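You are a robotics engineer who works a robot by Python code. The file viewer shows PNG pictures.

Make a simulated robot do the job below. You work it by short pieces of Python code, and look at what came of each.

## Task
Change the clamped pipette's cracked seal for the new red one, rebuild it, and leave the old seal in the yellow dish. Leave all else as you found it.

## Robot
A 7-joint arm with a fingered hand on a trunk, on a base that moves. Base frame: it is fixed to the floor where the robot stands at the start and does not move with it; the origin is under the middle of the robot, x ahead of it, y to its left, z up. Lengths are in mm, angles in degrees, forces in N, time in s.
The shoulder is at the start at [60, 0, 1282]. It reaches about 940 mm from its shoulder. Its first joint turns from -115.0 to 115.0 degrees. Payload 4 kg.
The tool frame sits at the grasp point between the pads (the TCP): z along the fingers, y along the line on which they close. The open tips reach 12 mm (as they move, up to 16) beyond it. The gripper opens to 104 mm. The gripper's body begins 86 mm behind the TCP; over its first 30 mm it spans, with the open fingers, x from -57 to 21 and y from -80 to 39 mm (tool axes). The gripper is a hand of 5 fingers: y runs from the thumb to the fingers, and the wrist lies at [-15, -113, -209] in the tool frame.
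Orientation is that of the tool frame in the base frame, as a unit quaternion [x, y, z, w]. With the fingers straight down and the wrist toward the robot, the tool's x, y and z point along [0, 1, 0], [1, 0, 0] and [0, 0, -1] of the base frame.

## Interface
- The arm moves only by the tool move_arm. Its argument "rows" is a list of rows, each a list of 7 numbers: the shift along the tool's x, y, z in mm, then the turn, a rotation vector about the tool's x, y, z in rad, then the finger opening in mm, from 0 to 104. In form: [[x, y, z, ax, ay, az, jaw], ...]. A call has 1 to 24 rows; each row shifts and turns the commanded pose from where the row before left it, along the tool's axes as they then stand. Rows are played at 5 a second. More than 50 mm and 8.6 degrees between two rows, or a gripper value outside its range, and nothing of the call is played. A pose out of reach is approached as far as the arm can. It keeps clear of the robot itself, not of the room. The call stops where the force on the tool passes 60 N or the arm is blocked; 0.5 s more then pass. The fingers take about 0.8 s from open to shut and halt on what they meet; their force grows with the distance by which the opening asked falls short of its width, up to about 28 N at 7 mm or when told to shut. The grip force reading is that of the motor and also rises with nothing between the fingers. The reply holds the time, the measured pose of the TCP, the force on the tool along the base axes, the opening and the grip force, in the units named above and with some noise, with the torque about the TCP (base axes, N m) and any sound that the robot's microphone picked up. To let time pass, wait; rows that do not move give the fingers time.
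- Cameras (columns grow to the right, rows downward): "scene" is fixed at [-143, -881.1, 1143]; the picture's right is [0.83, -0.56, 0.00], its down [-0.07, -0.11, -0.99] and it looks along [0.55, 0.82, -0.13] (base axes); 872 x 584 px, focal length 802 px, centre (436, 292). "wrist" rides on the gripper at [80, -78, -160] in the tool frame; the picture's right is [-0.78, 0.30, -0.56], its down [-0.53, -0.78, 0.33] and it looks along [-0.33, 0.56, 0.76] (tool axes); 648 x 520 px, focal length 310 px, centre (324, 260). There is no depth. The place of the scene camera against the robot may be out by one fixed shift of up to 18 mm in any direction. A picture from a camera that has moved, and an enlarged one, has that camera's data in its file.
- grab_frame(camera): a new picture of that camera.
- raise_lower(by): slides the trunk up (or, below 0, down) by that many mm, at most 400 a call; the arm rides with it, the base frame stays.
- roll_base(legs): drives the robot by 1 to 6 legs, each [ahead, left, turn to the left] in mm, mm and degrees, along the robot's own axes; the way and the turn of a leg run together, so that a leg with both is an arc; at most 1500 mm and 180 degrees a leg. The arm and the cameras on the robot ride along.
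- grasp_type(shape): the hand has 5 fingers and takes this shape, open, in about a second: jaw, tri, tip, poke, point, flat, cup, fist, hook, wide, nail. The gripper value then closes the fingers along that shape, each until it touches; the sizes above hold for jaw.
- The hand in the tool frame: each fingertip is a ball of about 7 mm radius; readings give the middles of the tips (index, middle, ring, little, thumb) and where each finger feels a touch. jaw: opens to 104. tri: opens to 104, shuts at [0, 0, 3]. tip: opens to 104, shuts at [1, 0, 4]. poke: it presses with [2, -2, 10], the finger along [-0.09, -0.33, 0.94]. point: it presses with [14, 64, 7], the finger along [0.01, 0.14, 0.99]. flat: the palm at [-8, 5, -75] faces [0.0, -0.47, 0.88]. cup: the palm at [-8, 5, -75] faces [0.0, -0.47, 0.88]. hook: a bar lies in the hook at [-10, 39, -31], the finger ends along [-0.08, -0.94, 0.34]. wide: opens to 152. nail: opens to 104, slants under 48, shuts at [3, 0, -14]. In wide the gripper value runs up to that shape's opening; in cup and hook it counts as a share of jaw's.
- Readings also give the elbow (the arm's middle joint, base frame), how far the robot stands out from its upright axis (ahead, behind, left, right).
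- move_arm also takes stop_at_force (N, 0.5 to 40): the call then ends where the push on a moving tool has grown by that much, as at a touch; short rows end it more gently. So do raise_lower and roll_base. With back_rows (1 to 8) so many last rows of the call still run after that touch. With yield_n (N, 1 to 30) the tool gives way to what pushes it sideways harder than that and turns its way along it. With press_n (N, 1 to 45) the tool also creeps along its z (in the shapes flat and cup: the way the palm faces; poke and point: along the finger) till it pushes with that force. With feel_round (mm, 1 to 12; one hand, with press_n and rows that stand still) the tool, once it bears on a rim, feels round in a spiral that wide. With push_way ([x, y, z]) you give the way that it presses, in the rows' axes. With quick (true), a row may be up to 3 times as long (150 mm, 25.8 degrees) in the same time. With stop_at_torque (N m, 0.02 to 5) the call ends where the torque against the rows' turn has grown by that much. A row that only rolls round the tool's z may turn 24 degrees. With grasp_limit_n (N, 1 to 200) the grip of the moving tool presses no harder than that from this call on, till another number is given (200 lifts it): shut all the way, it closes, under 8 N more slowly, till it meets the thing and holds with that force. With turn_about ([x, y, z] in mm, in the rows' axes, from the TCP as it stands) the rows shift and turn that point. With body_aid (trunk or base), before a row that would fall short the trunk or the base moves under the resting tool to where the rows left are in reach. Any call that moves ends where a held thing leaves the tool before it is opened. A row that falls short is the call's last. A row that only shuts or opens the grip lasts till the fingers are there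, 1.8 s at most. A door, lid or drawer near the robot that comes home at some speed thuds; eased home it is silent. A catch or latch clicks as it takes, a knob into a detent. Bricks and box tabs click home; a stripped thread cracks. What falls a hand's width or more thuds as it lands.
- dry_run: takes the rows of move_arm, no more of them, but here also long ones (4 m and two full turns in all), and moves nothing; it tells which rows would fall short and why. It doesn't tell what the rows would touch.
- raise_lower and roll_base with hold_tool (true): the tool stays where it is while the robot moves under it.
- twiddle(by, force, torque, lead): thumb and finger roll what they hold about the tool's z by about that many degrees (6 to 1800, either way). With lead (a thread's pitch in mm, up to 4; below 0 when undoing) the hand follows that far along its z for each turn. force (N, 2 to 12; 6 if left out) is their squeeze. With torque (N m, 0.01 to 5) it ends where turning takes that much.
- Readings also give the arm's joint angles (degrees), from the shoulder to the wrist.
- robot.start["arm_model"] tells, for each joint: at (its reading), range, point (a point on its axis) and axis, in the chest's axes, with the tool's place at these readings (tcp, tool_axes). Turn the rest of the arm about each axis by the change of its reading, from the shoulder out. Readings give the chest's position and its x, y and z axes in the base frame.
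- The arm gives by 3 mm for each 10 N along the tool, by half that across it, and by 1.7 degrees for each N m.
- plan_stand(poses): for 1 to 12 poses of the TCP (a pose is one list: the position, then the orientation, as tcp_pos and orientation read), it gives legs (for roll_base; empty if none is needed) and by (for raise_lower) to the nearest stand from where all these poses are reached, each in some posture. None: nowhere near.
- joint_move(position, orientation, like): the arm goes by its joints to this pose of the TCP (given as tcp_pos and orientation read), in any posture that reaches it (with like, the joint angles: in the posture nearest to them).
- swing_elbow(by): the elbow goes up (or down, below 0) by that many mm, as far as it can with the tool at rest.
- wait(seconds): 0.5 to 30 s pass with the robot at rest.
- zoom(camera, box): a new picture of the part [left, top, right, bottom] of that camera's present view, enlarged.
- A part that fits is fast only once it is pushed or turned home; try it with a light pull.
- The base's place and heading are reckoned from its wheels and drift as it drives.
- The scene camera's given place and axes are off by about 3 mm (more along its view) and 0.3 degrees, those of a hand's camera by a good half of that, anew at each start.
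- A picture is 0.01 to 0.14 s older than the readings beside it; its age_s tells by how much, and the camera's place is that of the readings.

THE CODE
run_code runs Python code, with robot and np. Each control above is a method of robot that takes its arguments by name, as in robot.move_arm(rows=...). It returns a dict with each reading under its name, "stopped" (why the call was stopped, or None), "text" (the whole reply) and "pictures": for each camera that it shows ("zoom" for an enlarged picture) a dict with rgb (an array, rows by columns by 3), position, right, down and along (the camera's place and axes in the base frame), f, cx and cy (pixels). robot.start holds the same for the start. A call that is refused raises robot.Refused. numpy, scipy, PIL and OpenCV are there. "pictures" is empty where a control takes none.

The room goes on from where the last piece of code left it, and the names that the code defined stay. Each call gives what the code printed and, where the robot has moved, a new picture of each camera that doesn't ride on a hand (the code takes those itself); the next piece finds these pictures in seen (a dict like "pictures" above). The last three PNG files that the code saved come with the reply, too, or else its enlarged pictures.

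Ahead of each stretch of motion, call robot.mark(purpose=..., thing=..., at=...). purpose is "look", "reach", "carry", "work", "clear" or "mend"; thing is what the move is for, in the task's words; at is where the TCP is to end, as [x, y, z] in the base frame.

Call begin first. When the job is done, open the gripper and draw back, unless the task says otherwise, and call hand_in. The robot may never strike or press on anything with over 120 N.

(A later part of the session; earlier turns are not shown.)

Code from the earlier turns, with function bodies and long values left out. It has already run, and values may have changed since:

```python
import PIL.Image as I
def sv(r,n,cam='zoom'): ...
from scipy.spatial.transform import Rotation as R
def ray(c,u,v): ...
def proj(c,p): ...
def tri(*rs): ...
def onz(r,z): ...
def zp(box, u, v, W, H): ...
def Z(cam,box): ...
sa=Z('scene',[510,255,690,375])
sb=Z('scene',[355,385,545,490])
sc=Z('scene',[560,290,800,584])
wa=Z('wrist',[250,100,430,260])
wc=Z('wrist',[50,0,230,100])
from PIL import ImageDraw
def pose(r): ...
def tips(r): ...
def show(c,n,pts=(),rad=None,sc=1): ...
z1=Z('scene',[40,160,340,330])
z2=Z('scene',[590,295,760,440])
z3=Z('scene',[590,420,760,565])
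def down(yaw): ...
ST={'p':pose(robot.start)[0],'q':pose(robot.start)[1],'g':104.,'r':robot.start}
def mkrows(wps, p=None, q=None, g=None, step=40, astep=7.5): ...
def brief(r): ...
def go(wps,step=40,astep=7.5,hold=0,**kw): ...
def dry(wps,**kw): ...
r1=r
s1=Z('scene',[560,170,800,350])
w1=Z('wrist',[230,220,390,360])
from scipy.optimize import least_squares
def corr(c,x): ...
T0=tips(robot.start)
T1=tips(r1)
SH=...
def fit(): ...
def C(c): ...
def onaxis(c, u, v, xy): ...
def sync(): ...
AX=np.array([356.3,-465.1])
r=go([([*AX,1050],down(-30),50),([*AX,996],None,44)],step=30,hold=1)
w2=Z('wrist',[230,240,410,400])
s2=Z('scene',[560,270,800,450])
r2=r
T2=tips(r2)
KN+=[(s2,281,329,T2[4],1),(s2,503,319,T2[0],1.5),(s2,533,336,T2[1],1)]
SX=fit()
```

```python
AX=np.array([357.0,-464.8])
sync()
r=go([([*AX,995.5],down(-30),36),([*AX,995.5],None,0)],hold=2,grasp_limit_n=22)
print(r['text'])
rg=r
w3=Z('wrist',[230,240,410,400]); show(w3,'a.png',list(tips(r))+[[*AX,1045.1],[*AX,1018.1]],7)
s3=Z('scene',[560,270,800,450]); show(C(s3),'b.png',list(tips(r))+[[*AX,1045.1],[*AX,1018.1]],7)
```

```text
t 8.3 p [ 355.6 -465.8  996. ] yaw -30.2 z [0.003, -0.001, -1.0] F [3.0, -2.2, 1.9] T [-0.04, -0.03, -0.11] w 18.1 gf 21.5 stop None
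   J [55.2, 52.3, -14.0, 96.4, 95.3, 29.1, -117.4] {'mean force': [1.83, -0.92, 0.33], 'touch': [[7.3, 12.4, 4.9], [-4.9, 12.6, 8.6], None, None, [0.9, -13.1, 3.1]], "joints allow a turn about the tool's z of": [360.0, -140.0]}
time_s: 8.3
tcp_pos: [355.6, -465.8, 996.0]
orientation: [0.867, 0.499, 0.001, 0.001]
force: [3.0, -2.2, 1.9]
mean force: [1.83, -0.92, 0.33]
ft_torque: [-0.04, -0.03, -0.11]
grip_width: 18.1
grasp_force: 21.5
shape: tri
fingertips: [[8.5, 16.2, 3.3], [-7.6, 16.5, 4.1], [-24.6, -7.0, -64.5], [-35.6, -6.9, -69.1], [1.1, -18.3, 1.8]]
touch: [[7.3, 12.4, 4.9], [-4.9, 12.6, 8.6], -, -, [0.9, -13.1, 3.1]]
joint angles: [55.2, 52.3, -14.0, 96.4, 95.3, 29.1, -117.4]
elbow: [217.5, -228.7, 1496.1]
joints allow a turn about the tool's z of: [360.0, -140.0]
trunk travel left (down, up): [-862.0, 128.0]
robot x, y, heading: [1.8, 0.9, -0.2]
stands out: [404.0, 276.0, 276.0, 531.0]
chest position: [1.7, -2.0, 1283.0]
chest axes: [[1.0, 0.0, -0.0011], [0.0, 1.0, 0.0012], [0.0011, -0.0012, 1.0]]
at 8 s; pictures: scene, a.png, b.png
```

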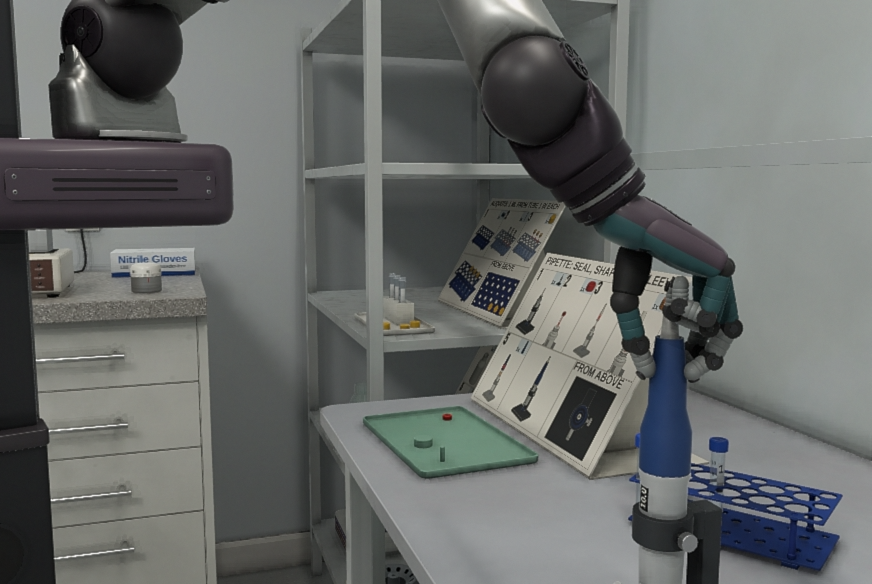

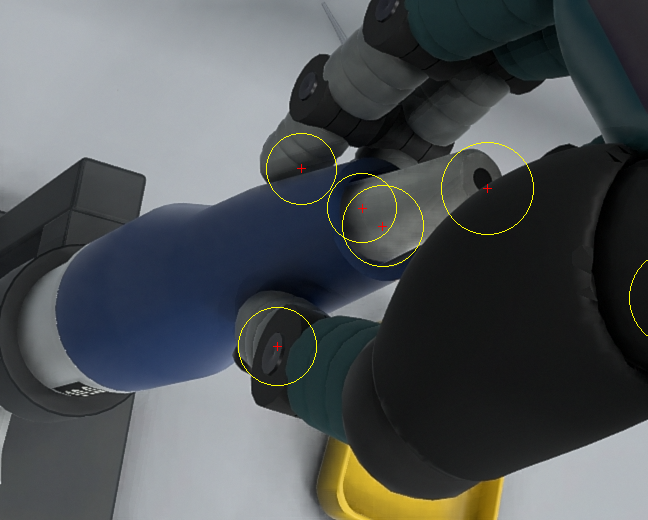

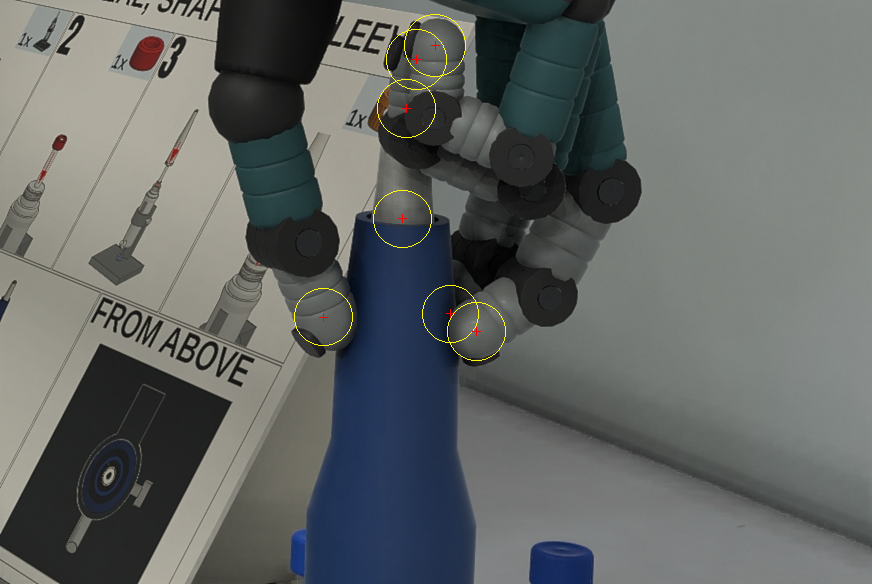

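```python
robot.mark(purpose='work',thing='pull the blue sleeve off the pipette',at=[357,-465,1160])
r=go([([*AX,1015],None,0)],step=3,hold=2,stop_at_force=25)
print(r['text'])
s4=Z('scene',[560,330,800,560]); show(C(s4),'b.png',list(tips(r)),7)
W=robot.grab_frame(camera='wrist')['pictures']['wrist']; show(W,'a.png',sc=1.5)
```

```text
t 10.2 p [ 357.1 -465.5 1015.5] yaw -30.0 z [0.003, -0.001, -1.0] F [0.0, -1.2, 0.0] T [-0.02, 0.02, 0.03] w 17.3 gf 22.2 stop None
   J [54.5, 49.9, -15.0, 96.9, 91.3, 29.5, -113.2] {'mean force': [-0.09, 0.51, -0.51], 'touch': [[7.0, 10.4, 4.9], [-6.1, 12.3, 7.2], None, None, [0.0, -12.5, 3.6]], "joints allow a turn about the tool's z of": [360.0, -140.0], 'heard': 'pop'}
time_s: 10.2
tcp_pos: [357.1, -465.5, 1015.5]
orientation: [0.866, 0.5, 0.001, 0.001]
force: [0.0, -1.2, 0.0]
mean force: [-0.09, 0.51, -0.51]
ft_torque: [-0.02, 0.02, 0.03]
grip_width: 17.3
grasp_force: 22.2
shape: tri
fingertips: [[8.1, 14.8, 3.9], [-8.7, 14.9, 3.9], [-24.6, -4.8, -65.1], [-37.2, -6.1, -69.6], [-0.5, -18.5, 2.2]]
touch: [[7.0, 10.4, 4.9], [-6.1, 12.3, 7.2], -, -, [0.0, -12.5, 3.6]]
joint angles: [54.5, 49.9, -15.0, 96.9, 91.3, 29.5, -113.2]
elbow: [215.1, -219.0, 1509.8]
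joints allow a turn about the tool's z of: [360.0, -140.0]
trunk travel left (down, up): [-862.0, 128.0]
robot x, y, heading: [1.8, 0.9, -0.2]
stands out: [403.0, 276.0, 276.0, 531.0]
chest position: [1.5, -1.7, 1283.0]
chest axes: [[1.0, 0.0, -0.0009], [0.0, 1.0, 0.001], [0.0009, -0.001, 1.0]]
heard: pop
at 10 s; pictures: scene, b.png, a.png
```

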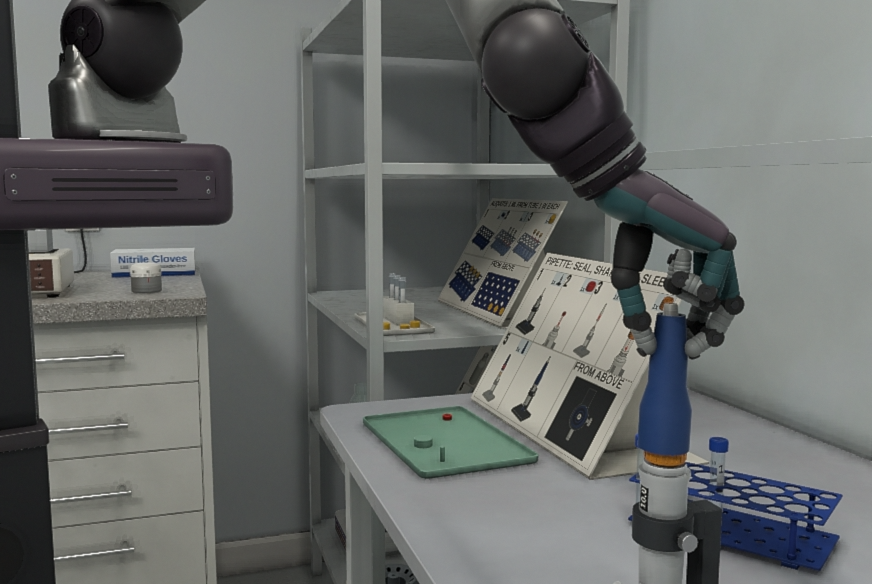

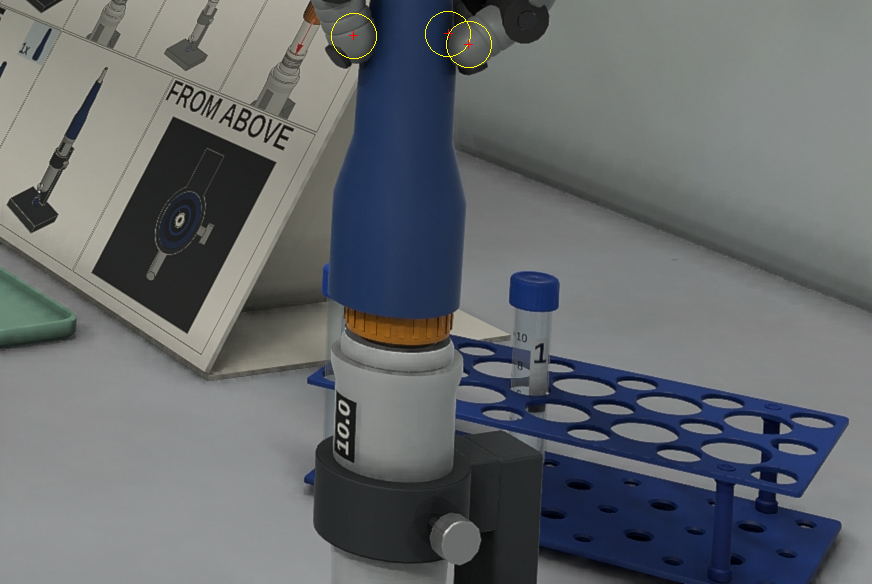

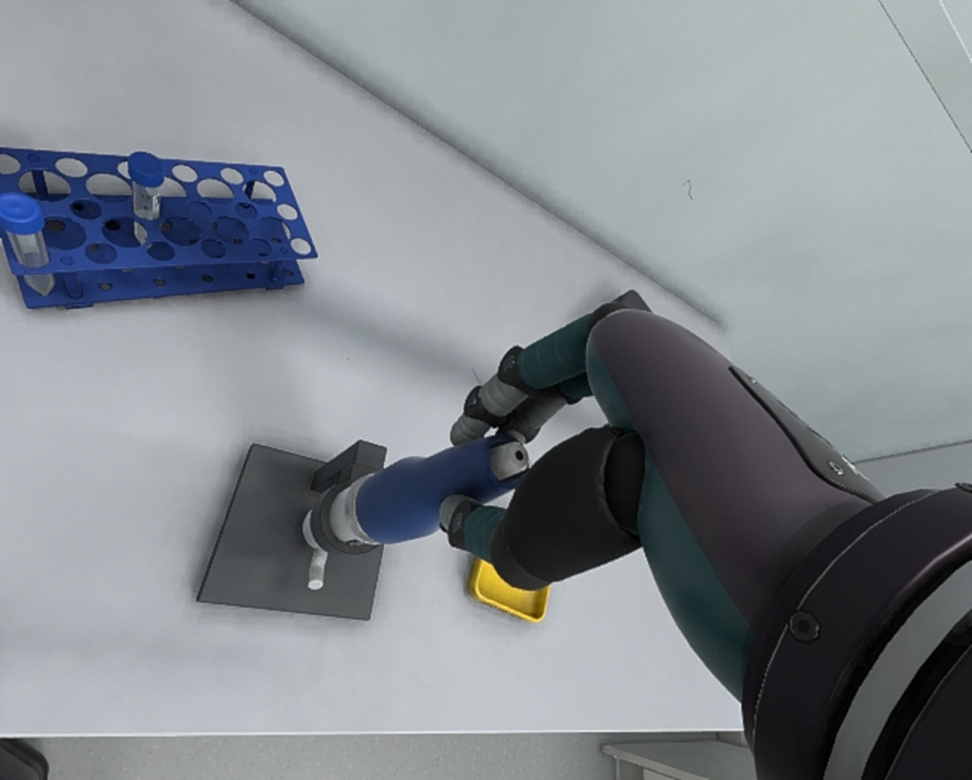

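```python
robot.mark(purpose='carry',thing='blue sleeve to the stub on the green tray',at=[484,86,845])
r=go([([*AX,1045],None,0,15),([*AX,1150],None,0,27)],hold=2)
r5=r
s5=Z('scene',[560,140,800,330]); show(C(s5),'a.png',list(tips(r)),7)
s6=Z('scene',[590,290,760,400]); show(C(s6),'b.png')
s7=Z('scene',[590,385,760,495]); show(C(s7),'c.png')
w5=Z('wrist',[200,270,360,400])
```

```text
t 12.1 p [ 356.7 -462.4 1148.8] yaw -30.0 z [0.002, -0.003, -1.0] F [-0.2, 0.5, -0.2] T [0.02, -0.05, 0.0] w 17.3 gf 22.0 stop None
   J [47.0, 34.4, -25.0, 96.7, 66.6, 37.0, -85.0] {'mean force': [-0.28, 0.24, -0.15], 'touch': [[7.3, 11.5, 5.8], [-6.3, 12.1, 7.0], None, None, [-0.3, -13.2, 3.5]], "joints allow a turn about the tool's z of": [180.0, -150.0]}
at 12 s; pictures: scene, a.png, b.png, c.png
```

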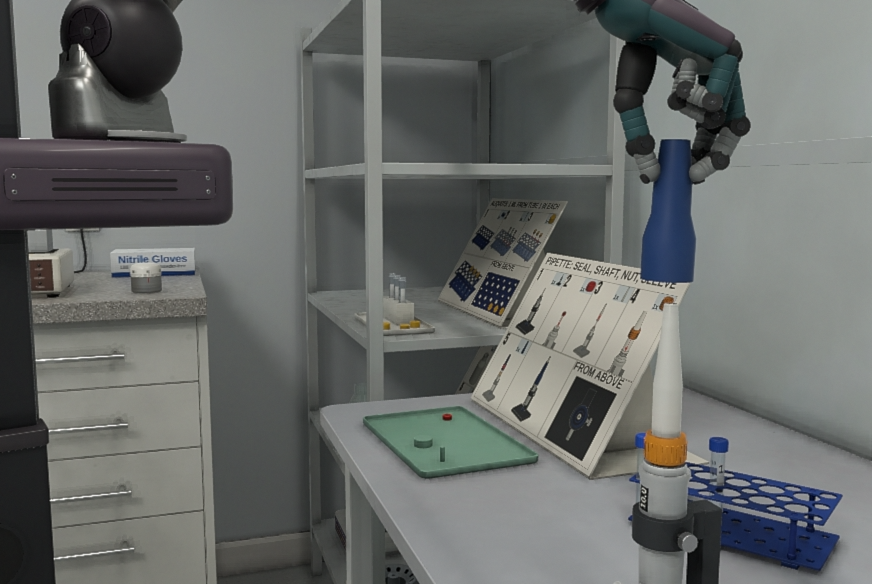

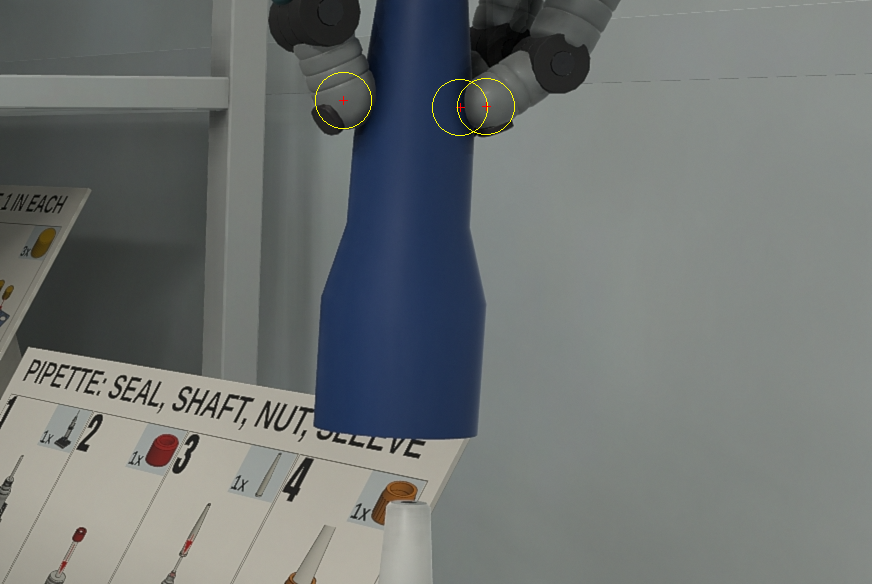

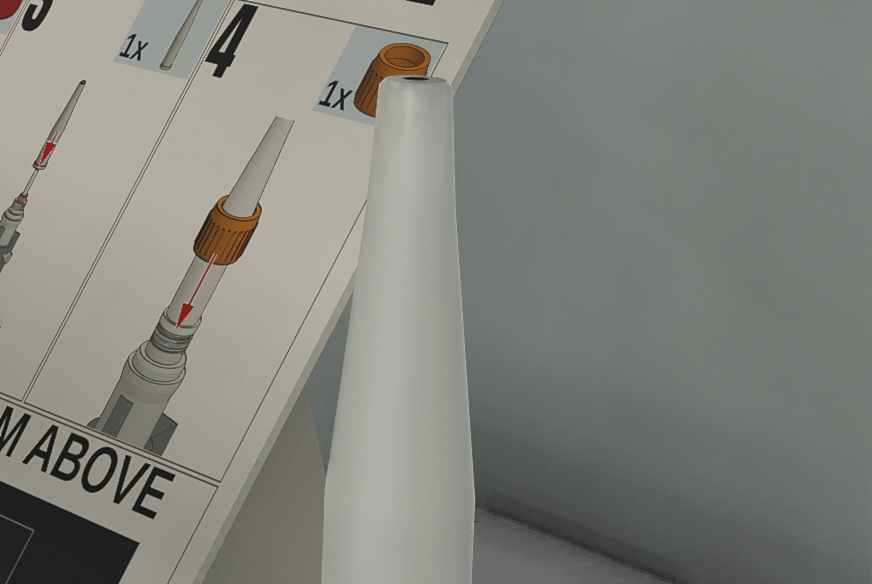

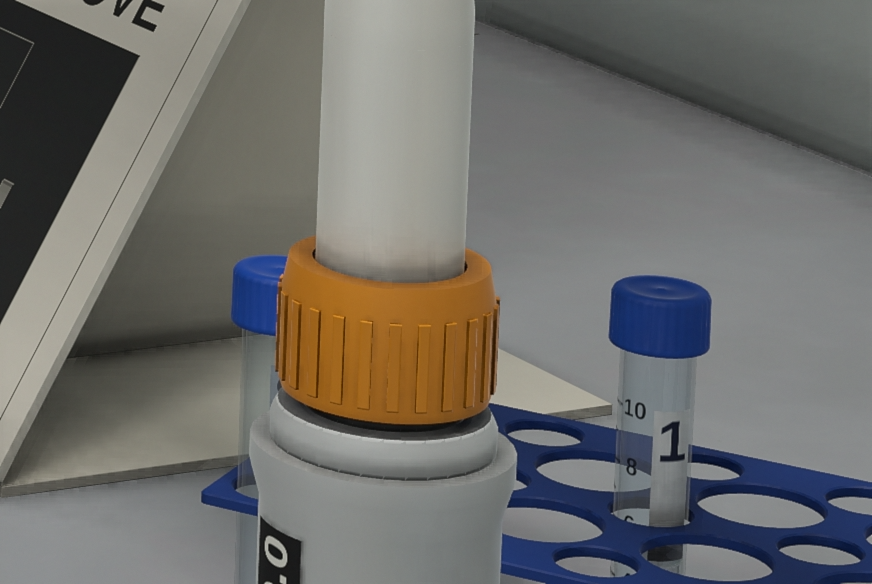

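```python
show(w5,'a.png')
W5=robot.grab_frame(camera='wrist')['pictures']['wrist']; show(W5,'b.png',sc=1.5)
sb2=Z('scene',[400,405,490,470]); show(sb2,'c.png')
```

```text
at 12 s; pictures: a.png, b.png, c.png
```

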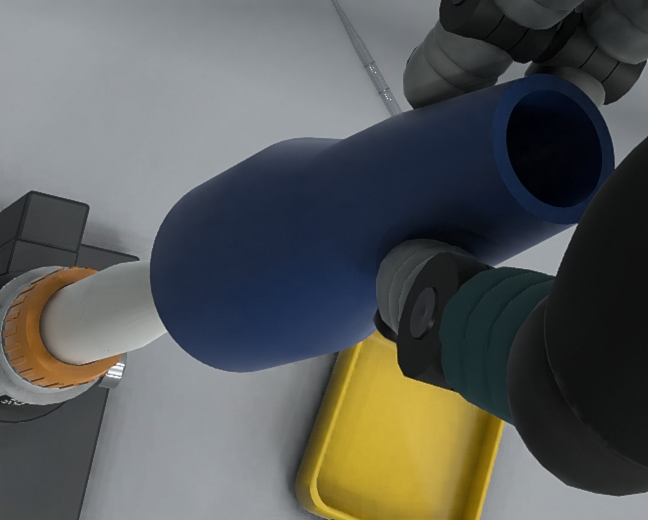

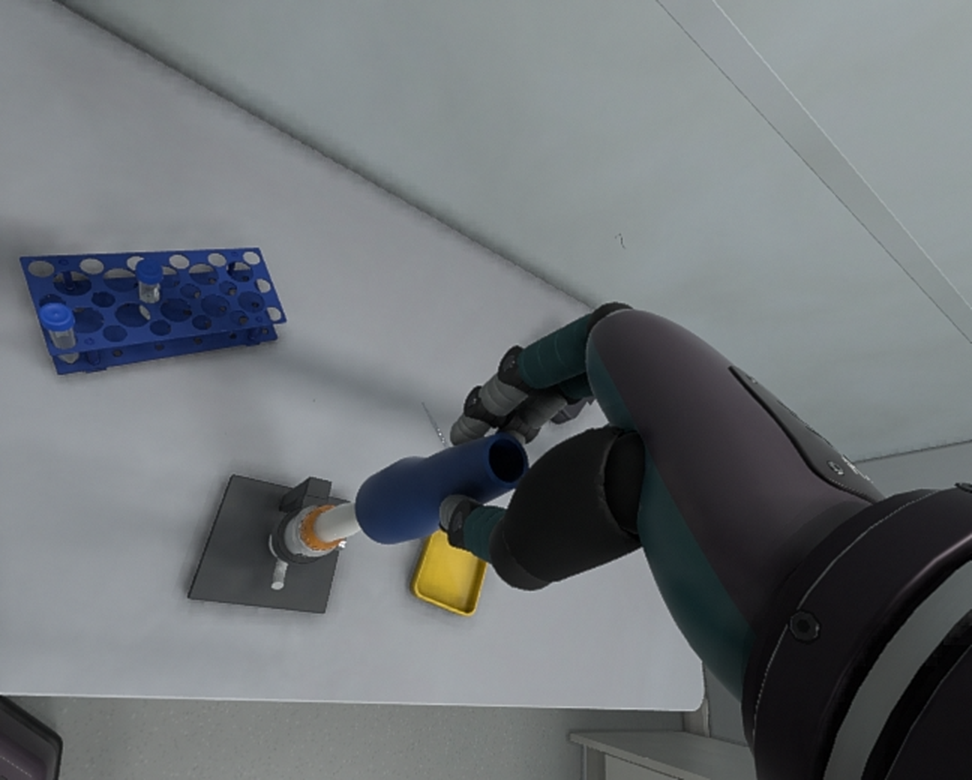

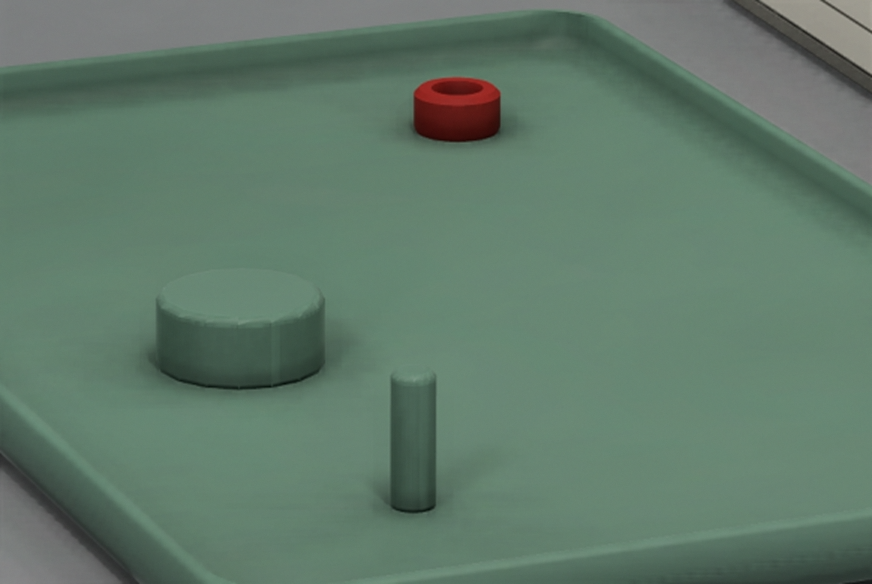

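```python
def oa(c,pts,xy=None):
    return [tuple(float(t) for t in onaxis(C(c),u,v,AX if xy is None else xy)) for u,v in pts]
print('shaft top',oa(s6,[(378,82),(452,82)]),'shoulder',oa(s6,[(325,490),(475,500)]))
print('shaft low',oa(s7,[(317,245),(466,260)]))
print('nut top',oa(s7,[(288,252),(492,272)]),'nut ribs top',oa(s7,[(279,278),(499,300)]),'nut bot',oa(s7,[(277,372),(496,394)]))
print('collar',oa(s7,[(270,405),(497,428)]),'shoulder',oa(s7,[(251,432),(516,460)]))
print('sleeve bottom',oa(s5,[(315,428),(478,433)],pose(r5)[0][:2]),pose(r5)[0])
stub=onz(ray(C(sb2),240,359),757.5); print('stub',stub,'seal',onz(ray(C(sb2),457,128),757.5),'peg',onz(ray(C(sb2),413,504),757.5))
r=go([([375,-390,1150],down(-27),0),([stub[0]-5,stub[1]-50,930],down(0),0),([stub[0],stub[1],885],None,0,25)],step=42,hold=2)
r6=r
W6=robot.grab_frame(camera='wrist')['pictures']['wrist']; show(W6,'a.png',[stub],sc=1.5)
s8=Z('scene',[360,320,520,470]); show(C(s8),'b.png',list(tips(r)),7)
```

```text
shaft top [(1044.5, -5.5), (1045.0, 5.35)] shoulder [(980.2, -11.22), (980.1, 11.1)]
shaft low [(941.3, -11.16), (940.8, 11.22)]
nut top [(939.8, -15.51), (939.3, 15.13)] nut ribs top [(935.5, -16.75), (934.9, 16.33)] nut bot [(920.2, -16.57), (919.8, 16.46)]
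collar [(914.7, -17.47), (914.4, 16.81)] shoulder [(910.1, -20.24), (909.6, 19.82)]
sleeve bottom [(1063.5, -21.65), (1063.5, 18.29)] [ 356.7 -462.4 1148.8]
stub [481.71  84.53 757.5 ] seal [586.82 173.29 757.5 ] peg [465.44  10.4  757.5 ]
t 16.8 p [483.9  85.9 882.8] yaw 0.0 z [0.001, -0.004, -1.0] F [0.3, 0.4, 0.0] T [0.01, 0.0, -0.02] w 16.1 gf 22.5 stop None
   J [-49.9, 74.6, -37.6, 116.7, 164.3, 37.1, -117.4] {'mean force': [-0.02, 0.09, -0.33], 'touch': [[7.5, 11.7, 5.2], [-6.1, 10.4, 6.6], None, None, [-0.1, -13.0, 3.2]], "joints allow a turn about the tool's z of": [330.0, -130.0]}
at 17 s; pictures: scene, a.png, b.png
```

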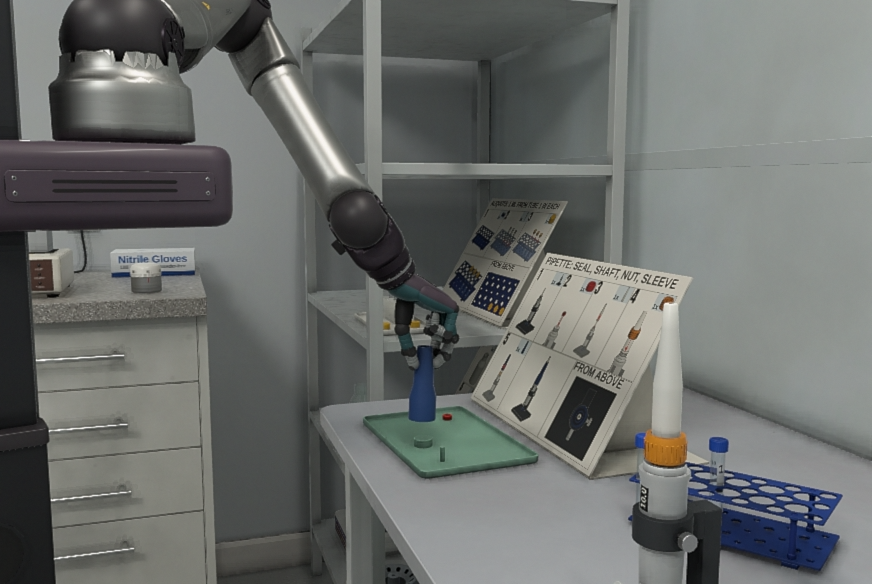

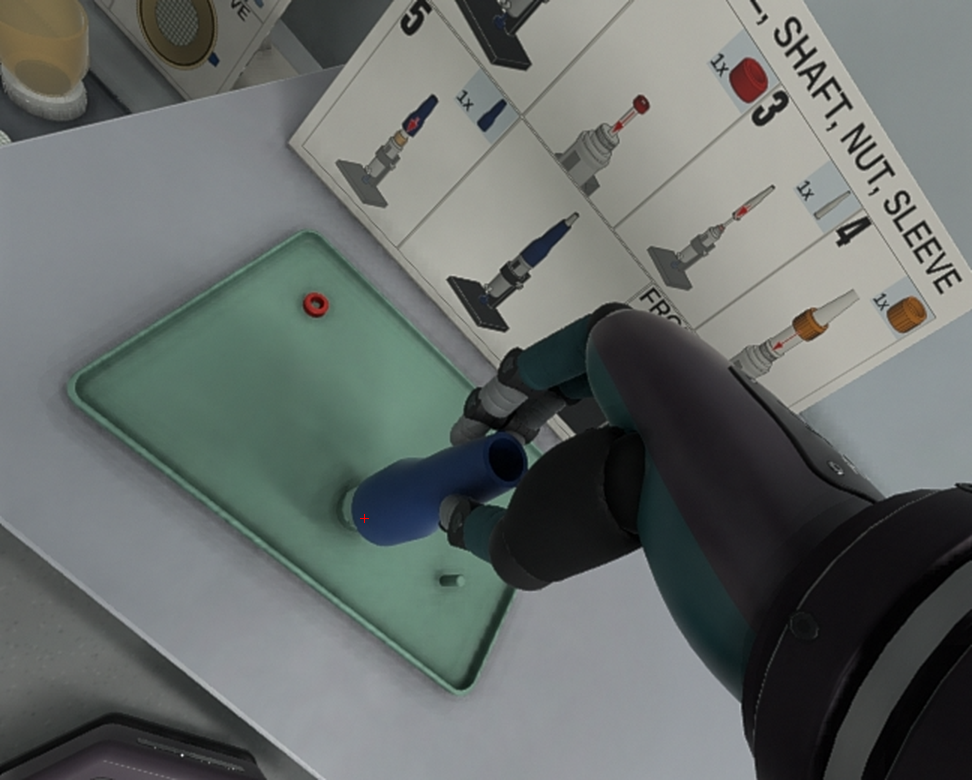

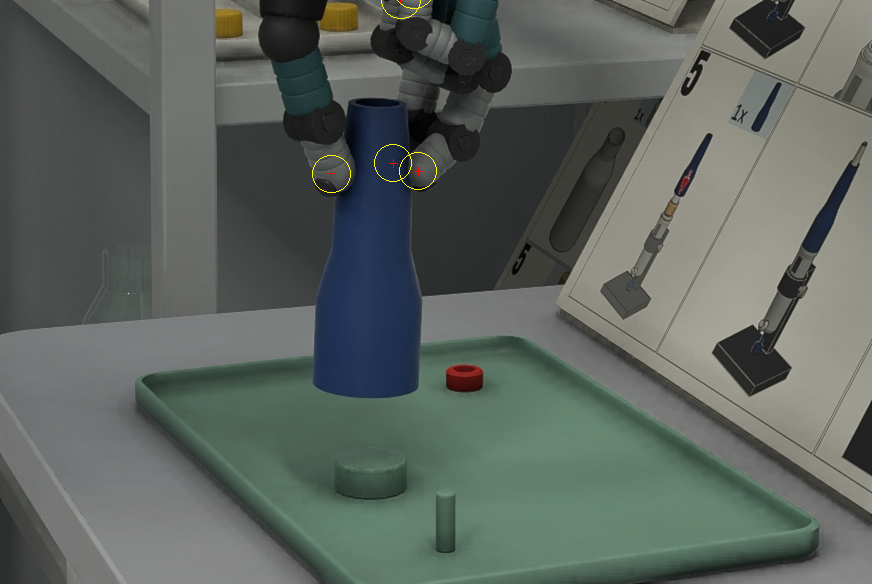

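```python
w6a=Z('wrist',[180,175,240,230]); w6b=Z('wrist',[210,280,360,400]); s9=Z('scene',[385,340,475,470])
show(w6a,'a.png'); show(w6b,'b.png'); show(C(s9),'c.png',list(tips(r6)),7)
```

```text
at 17 s; pictures: a.png, b.png, c.png
```

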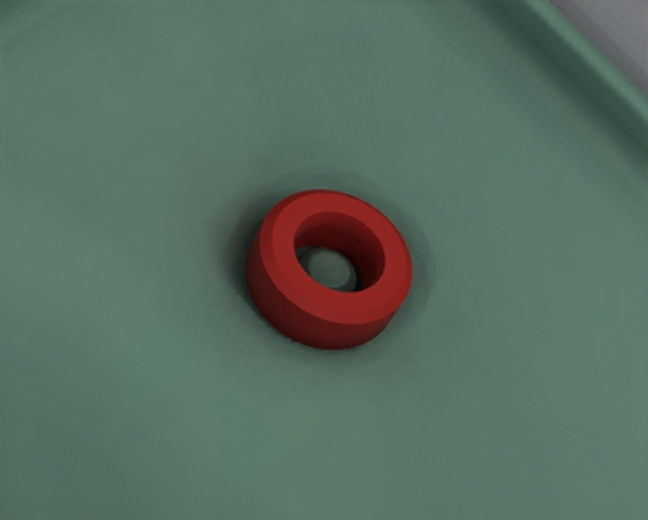

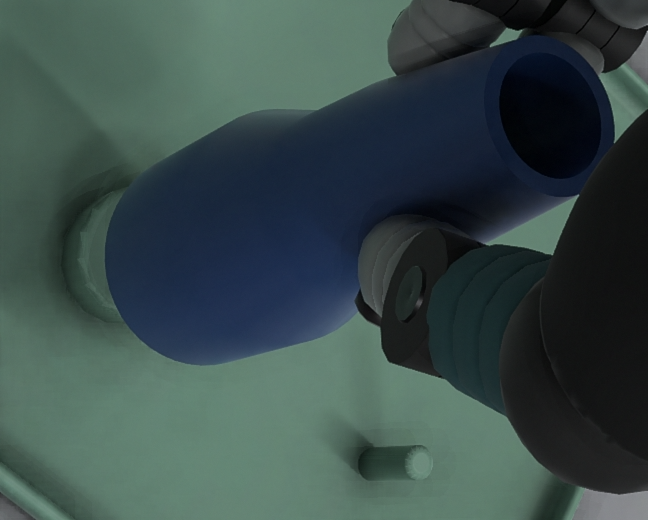

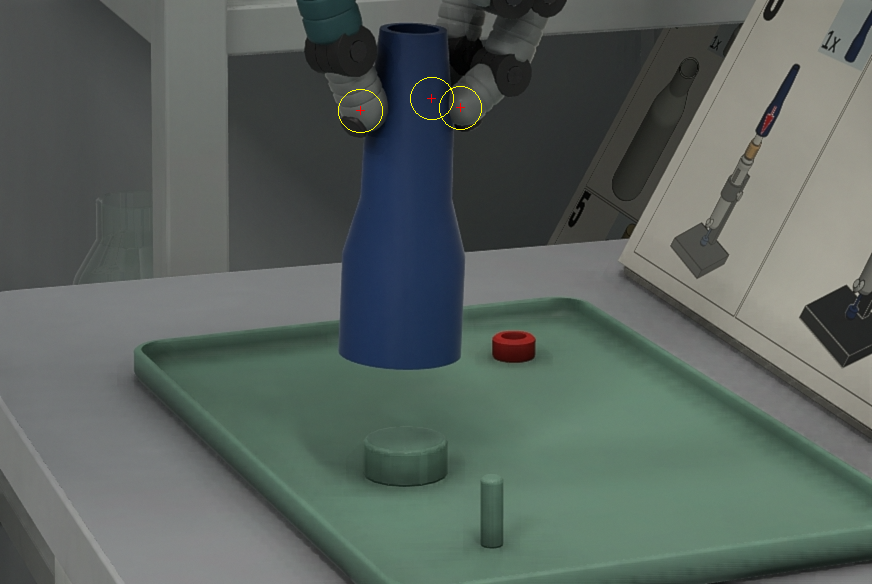

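```python
SH['pegtop']+=[(w6b,419,463,0)]; SH['pegtop'][0]=(sb2,413,375,1)
SH['pegbase']=[(sb2,413,504,1),(wc,235,52,0),(w6b,374,463,0)]
SH['sealtop']=[(sb2,457,87,1),(w6a,339,252,0)]
SH['sl6']=[(s9,414,29,1),(w6b,549,115,0)]
T6=tips(r6); KN+=[(s9,361,112,T6[4],1),(s9,461,109,T6[1],1)]
T5=tips(r5); KN+=[(s5,344,101,T5[4],1),(s5,486,107,T5[1],1)]
SX=fit()
def circ(cn,ax,rad,n=180):
    ax=np.array(ax,float);ax/=np.linalg.norm(ax); a=np.cross(ax,[1,0.1,0]);a/=np.linalg.norm(a);b=np.cross(ax,a)
    t=np.linspace(0,2*np.pi,n,endpoint=False); return np.array(cn)+rad*(np.outer(np.cos(t),a)+np.outer(np.sin(t),b))
def projs(c,P):
    q=P-c['position']; z=q@c['along']; return np.c_[c['cx']+c['f']*(q@c['right'])/z,c['cy']+c['f']*(q@c['down'])/z]
def cres(c,pts,cn,ax,rad):
    U=projs(c,circ(cn,ax,rad,720)); k=np.linalg.norm(np.array(cn)-c['position'])/c['f']; ce=proj(c,cn); out=[]
    for p in pts:
        p=np.array(p,float); i=np.argmin(np.linalg.norm(U-p,axis=1)); t=U[(i+1)%720]-U[i-1]; n=np.array([t[1],-t[0]])/np.linalg.norm(t)
        if n@(U[i]-ce)<0:n=-n
        out.append((p-U[i])@n*k)
    return out
def fitc(obs,c0,rad,ax=(0,0,1),free_r=False,z=None):
    def res(x):
        e=[]
        for c,pts in obs: e+=cres(c,pts,x[:3],ax,x[3])
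        e.append((x[3]-rad)*(0.01 if free_r else 30))
        if z is not None: e.append((x[2]-z)*5)
        return e
    o=least_squares(res,np.r_[c0,rad],diff_step=1e-4); print('fit',o.x,'rms %.2f'%np.sqrt(np.mean(o.fun**2))); return o.x
def showc(c,n,circles,pts=()):
    im=I.fromarray(c['rgb']).copy(); d=ImageDraw.Draw(im)
    for cn,ax,rad in circles:
        for u,v in projs(c,circ(cn,ax,rad,60)): d.ellipse([u-1,v-1,u+1,v+1],fill=(0,255,255))
    for p in pts:
        u,v=proj(c,p); d.line([u-4,v,u+4,v],fill=(255,0,0));d.line([u,v-4,u,v+4],fill=(255,0,0))
    im.save(n)
st=fitc([(C(sb2),[(157,358),(240,387),(324,360),(190,381),(290,381)]),(w6b,[(63,255),(72,220),(75,295),(100,318)])],[484,88,757],13.5,free_r=True)
sl=fitc([(C(s9),[(339,351),(400,369),(461,356),(365,364),(435,367)]),(w6b,[(105,255),(115,207),(120,312),(150,349),(195,364)])],[481,86,798],20)
showc(w6b,'a.png',[(st[:3],(0,0,1),st[3]),(sl[:3],(0,0,1),20)]);showc(C(s9),'b.png',[(st[:3],(0,0,1),st[3]),(sl[:3],(0,0,1),20)])
```

```text
cam [-0.34  2.96 -6.92 -0.01  0.05 -0.07] cost 7.5378232048815
tip [ 357.07 -464.81 1045.16]
pegtop [469.68  16.24 775.41]
pegbase [469.53  15.91 754.7 ]
knob [ 344.54 -500.25  864.82]
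label [ 337.73 -461.2   888.45]
sltop [ 357.07 -464.87 1018.12]
sealtop [590.8  178.97 762.84]
sl6 [486.53  86.17 904.6 ]
fit [485.85  90.13 754.8   13.66] rms 0.26
fit [481.58  86.99 797.33  20.  ] rms 0.31
at 17 s; pictures: a.png, b.png
```

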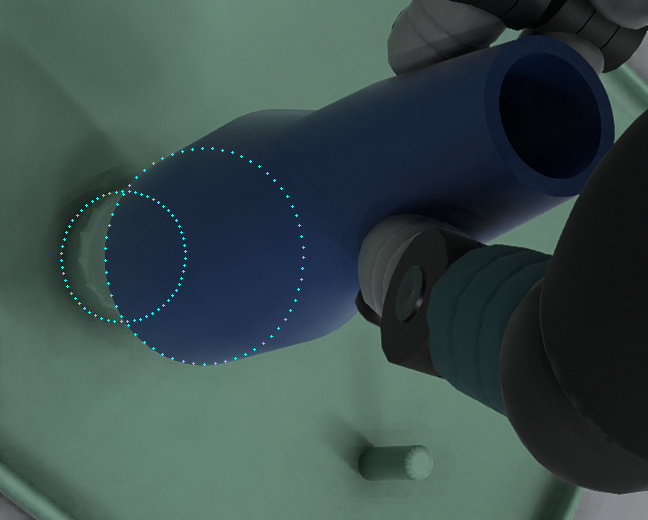

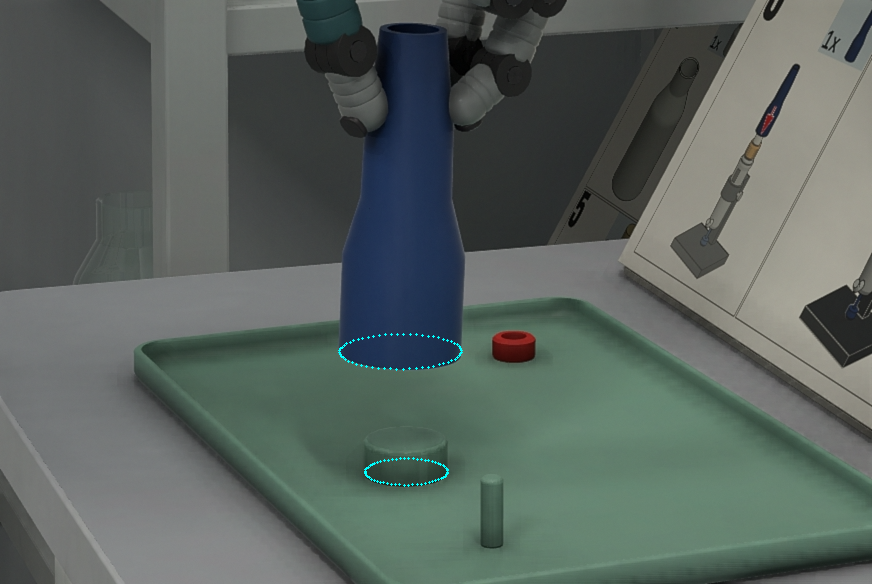

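```python
def align(a,b=(0,0,1)):
    a=np.array(a,float)/np.linalg.norm(a); b=np.array(b,float); v=np.cross(a,b); s=np.linalg.norm(v)
    return R.from_rotvec(v/s*np.arcsin(s)) if s>1e-9 else R.identity()
STUB=np.array([485.9,90.1,754.8]); PEG=np.array([469.6,16.1,754.8]); SEAL=np.array([590.8,179.0,754.8])
sync(); p,q=pose(r6)
Rc=align(np.array([486.3,86.3,904.6])-sl[:3]); off=Rc.apply(p-sl[:3]); Q=Rc*q; print(off)
r=go([(STUB+off+[0,0,18],Q,0)],step=13,hold=1)
r=go([(STUB+off+[0,0,-4],Q,0)],step=3,stop_at_force=3)
print(r['text'])
s10=Z('scene',[385,355,475,475]); show(C(s10),'c.png',list(tips(r)),7)
w10=Z('wrist',[210,280,360,400]); showc(w10,'b.png',[(STUB,(0,0,1),20)])
```

```text
[-1.44 -0.54 85.5 ]
t 18.1 p [484.1  88.2 857.9] yaw -0.2 z [0.041, -0.01, -0.999] F [0.2, 0.4, 0.0] T [0.02, 0.02, -0.02] w 16.1 gf 22.7 stop None
   J [-64.7, 92.4, -48.9, 114.7, 163.7, 43.4, -93.2] {'touch': [[7.1, 12.6, 4.8], [-6.3, 11.6, 6.7], None, None, [-0.1, -13.4, 3.4]], "joints allow a turn about the tool's z of": [320.0, -40.0]}
t 20.5 p [483.7  87.4 840.7] yaw -0.1 z [0.044, -0.013, -0.999] F [0.8, 0.2, -0.1] T [-0.02, -0.05, -0.02] w 16.1 gf 22.5 stop stopped in row 8: the force on the tool changed by as much as was asked; the commanded pose now lies on the row's line, as far along as the tool got
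   J [-69.5, 101.1, -51.9, 112.5, 164.1, 45.0, -83.3] {'touch': [[6.2, 12.6, 4.7], [-5.7, 11.2, 6.0], None, None, [-0.2, -12.8, 2.4]], "joints allow a turn about the tool's z of": [320.0, 0.0], 'stopped in row 8': "the force on the tool changed by as much as was asked; the commanded pose now lies on the row's line, as far along as the tool got"}
time_s: 20.5
tcp_pos: [483.7, 87.4, 840.7]
orientation: [0.708, 0.706, 0.011, 0.02]
force: [0.8, 0.2, -0.1]
ft_torque: [-0.02, -0.05, -0.02]
grip_width: 16.1
grasp_force: 22.5
shape: tri
fingertips: [[7.9, 14.6, 3.8], [-8.5, 15.6, 3.9], [-24.9, -3.2, -65.5], [-37.5, -6.0, -70.9], [-0.5, -18.5, 2.2]]
touch: [[6.2, 12.6, 4.7], [-5.7, 11.2, 6.0], -, -, [-0.2, -12.8, 2.4]]
joint angles: [-69.5, 101.1, -51.9, 112.5, 164.1, 45.0, -83.3]
elbow: [179.7, 321.8, 1215.5]
joints allow a turn about the tool's z of: [320.0, 0.0]
trunk travel left (down, up): [-862.0, 128.0]
robot x, y, heading: [1.8, 0.9, -0.2]
stands out: [536.0, 276.0, 398.0, 276.0]
chest position: [1.6, 1.9, 1283.8]
chest axes: [[1.0, 0.0, -0.001], [0.0, 1.0, -0.0017], [0.001, 0.0017, 1.0]]
stopped in row 8: the force on the tool changed by as much as was asked; the commanded pose now lies on the row's line, as far along as the tool got
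at 20 s; pictures: scene, c.png, b.png
```

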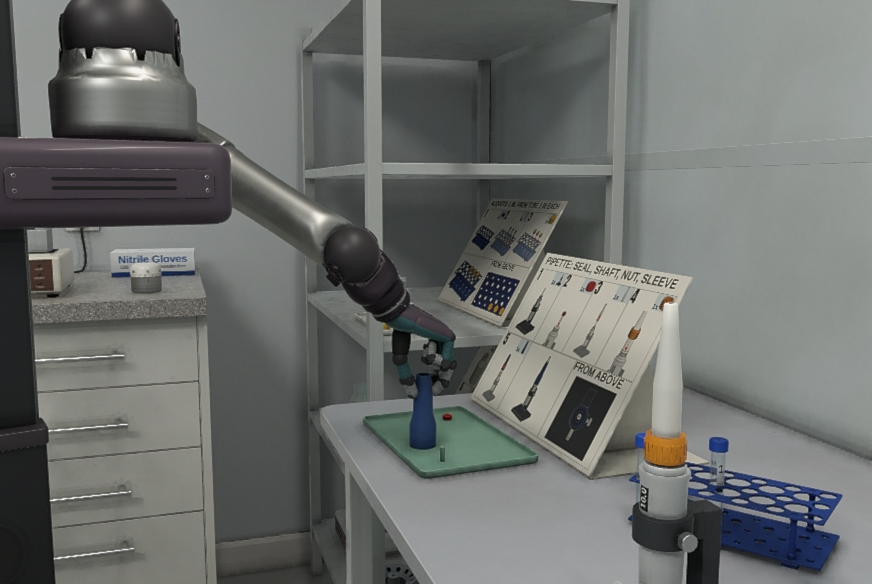

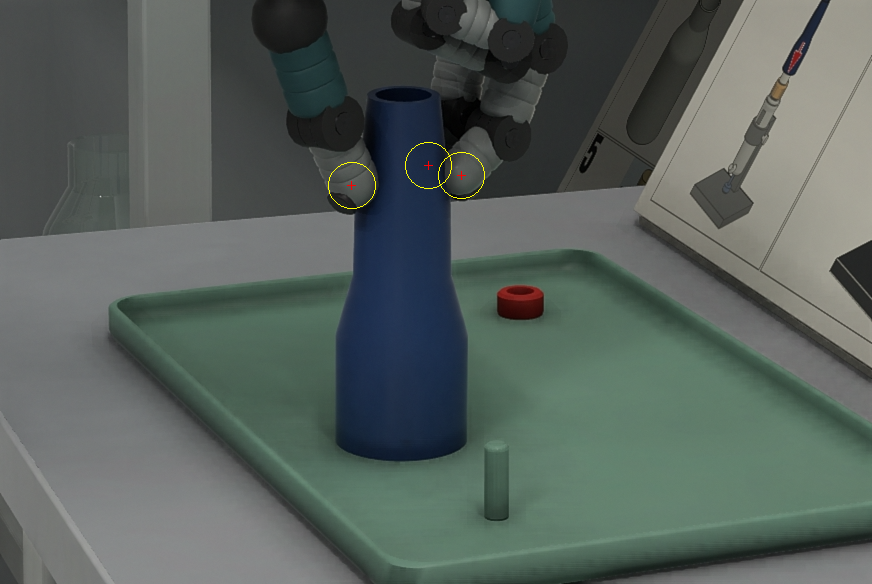

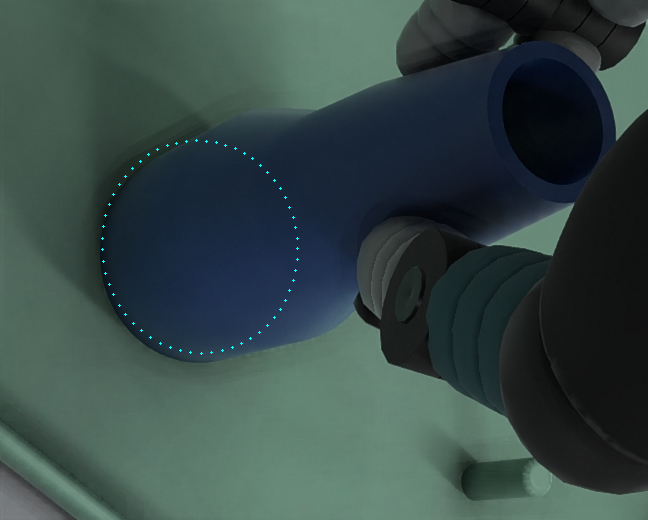

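```python
AM=robot.start['arm_model']; JA=np.array(AM['at']); JR=np.array(AM['range']); JP=np.array(AM['point']); JX=np.array(AM['axis']); JX/=np.linalg.norm(JX,axis=1)[:,None]
TA=np.array(AM['tool_axes']).T
def fk(j,chest=(1.5,0,1283)):
    Rm=np.eye(3); t=np.zeros(3); pts=[]
    for i in range(7):
        pts.append(Rm@JP[i]+t)
        Ri=R.from_rotvec(JX[i]*np.radians(j[i]-JA[i])).as_matrix()
        t=t+Rm@(JP[i]-Ri@JP[i]); Rm=Rm@Ri
    return Rm@np.array(AM['tcp'])+t+chest,R.from_matrix(Rm@TA),np.array(pts)+chest
p_,q_,pts=fk(r['joint angles']); print(p_,q_.as_quat(),pts[3],pts[5])
def ik(P,Q,j0,chest=(1.5,0,1283),w=0.02):
    mid=JR.mean(1); half=(JR[:,1]-JR[:,0])/2
    def res(j):
        p,q,_=fk(j,chest); return np.r_[p-P,np.degrees((q.inv()*Q).as_rotvec())*5,w*(j-j0),0.5*((j-mid)/half)**3]
    o=least_squares(res,np.clip(j0,JR[:,0]+.1,JR[:,1]-.1),bounds=(JR[:,0],JR[:,1])); return o.x,np.linalg.norm(o.fun[:6])
def tilt(yaw,th): return down(yaw)*R.from_rotvec([0,np.radians(th),0])
print('up in tool',tilt(0,32).inv().apply([0,0,1]))
for rng in (range(-30,-241,-30),range(-30,91,30)):
    j=np.array(r1['joint angles'])
    for yaw in rng:
        for y2 in (yaw-15*np.sign(rng.step),yaw): j,e=ik(np.array([*AX,930]),tilt(y2,32),j)
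        print(yaw,j.round(0),round(e,1),'elbow',fk(j)[2][3].round(0),'wrist',fk(j)[2][5].round(0))
d=robot.dry_run(rows=[[0,0,-60,0,0,0,50]]); print(d.keys())
```

```text
[483.37  86.76 841.28] [0.71 0.71 0.01 0.02] [ 182.2   322.92 1215.37] [ 360.91   74.55 1045.57]
up in tool [ 0.53  0.   -0.85]
-30 [ 67.  74. -13.  72.  80.  59. -90.] 0.0 elbow [ 191. -309. 1382.] wrist [ 197. -515. 1100.]
-60 [  65.   67.  -10.   92.  114.   42. -102.] 0.0 elbow [ 196. -291. 1421.] wrist [ 193. -428. 1100.]
-90 [  49.   65.  -18.  104.  161.   38. -108.] 0.0 elbow [ 272. -238. 1428.] wrist [ 233. -351. 1100.]
-120 [  9.  84. -51. 104. 164.  20. -42.] 0.0 elbow [ 406.  -51. 1319.] wrist [ 307. -305. 1100.]
-150 [ 10.  79. -43.  92. 162. -17. -24.] 0.0 elbow [ 400.  -59. 1352.] wrist [ 393. -301. 1100.]
-180 [ 21.  78. -31.  73. 164. -52. -11.] 0.0 elbow [ 382. -121. 1356.] wrist [ 470. -341. 1100.]
-210 [ 35.  84. -17.  46. 164. -84.   5.] 0.0 elbow [ 346. -201. 1317.] wrist [ 517. -414. 1100.]
-240 [  47.  102.   -2.    6.  164. -115.   22.] 4.7 elbow [ 294. -251. 1211.] wrist [ 517. -497. 1102.]
-30 [ 67.  74. -13.  72.  81.  59. -90.] 0.0 elbow [ 192. -308. 1382.] wrist [ 197. -515. 1100.]
0 [ 66.  85. -17.  46.  64.  81. -89.] 0.0 elbow [ 204. -317. 1317.] wrist [ 244. -588. 1100.]
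30 [ 67. 104. -21.   2.  55. 107. -87.] 4.2 elbow [ 193. -312. 1198.] wrist [ 318. -624. 1102.]
60 [  61.  103.  -16.    2.   35.  115. -109.] 30.9 elbow [ 228. -297. 1205.] wrist [ 389. -594. 1116.]
90 [  54.  100.    1.    8.   -0.  115. -134.] 32.4 elbow [ 264. -278. 1224.] wrist [ 460. -547. 1116.]
dict_keys(['stopped', 'text', 'every row is in reach', 'fingertips at the last pose, as now bent (base frame)', 'pictures'])
at 20 s; pictures: scene
```

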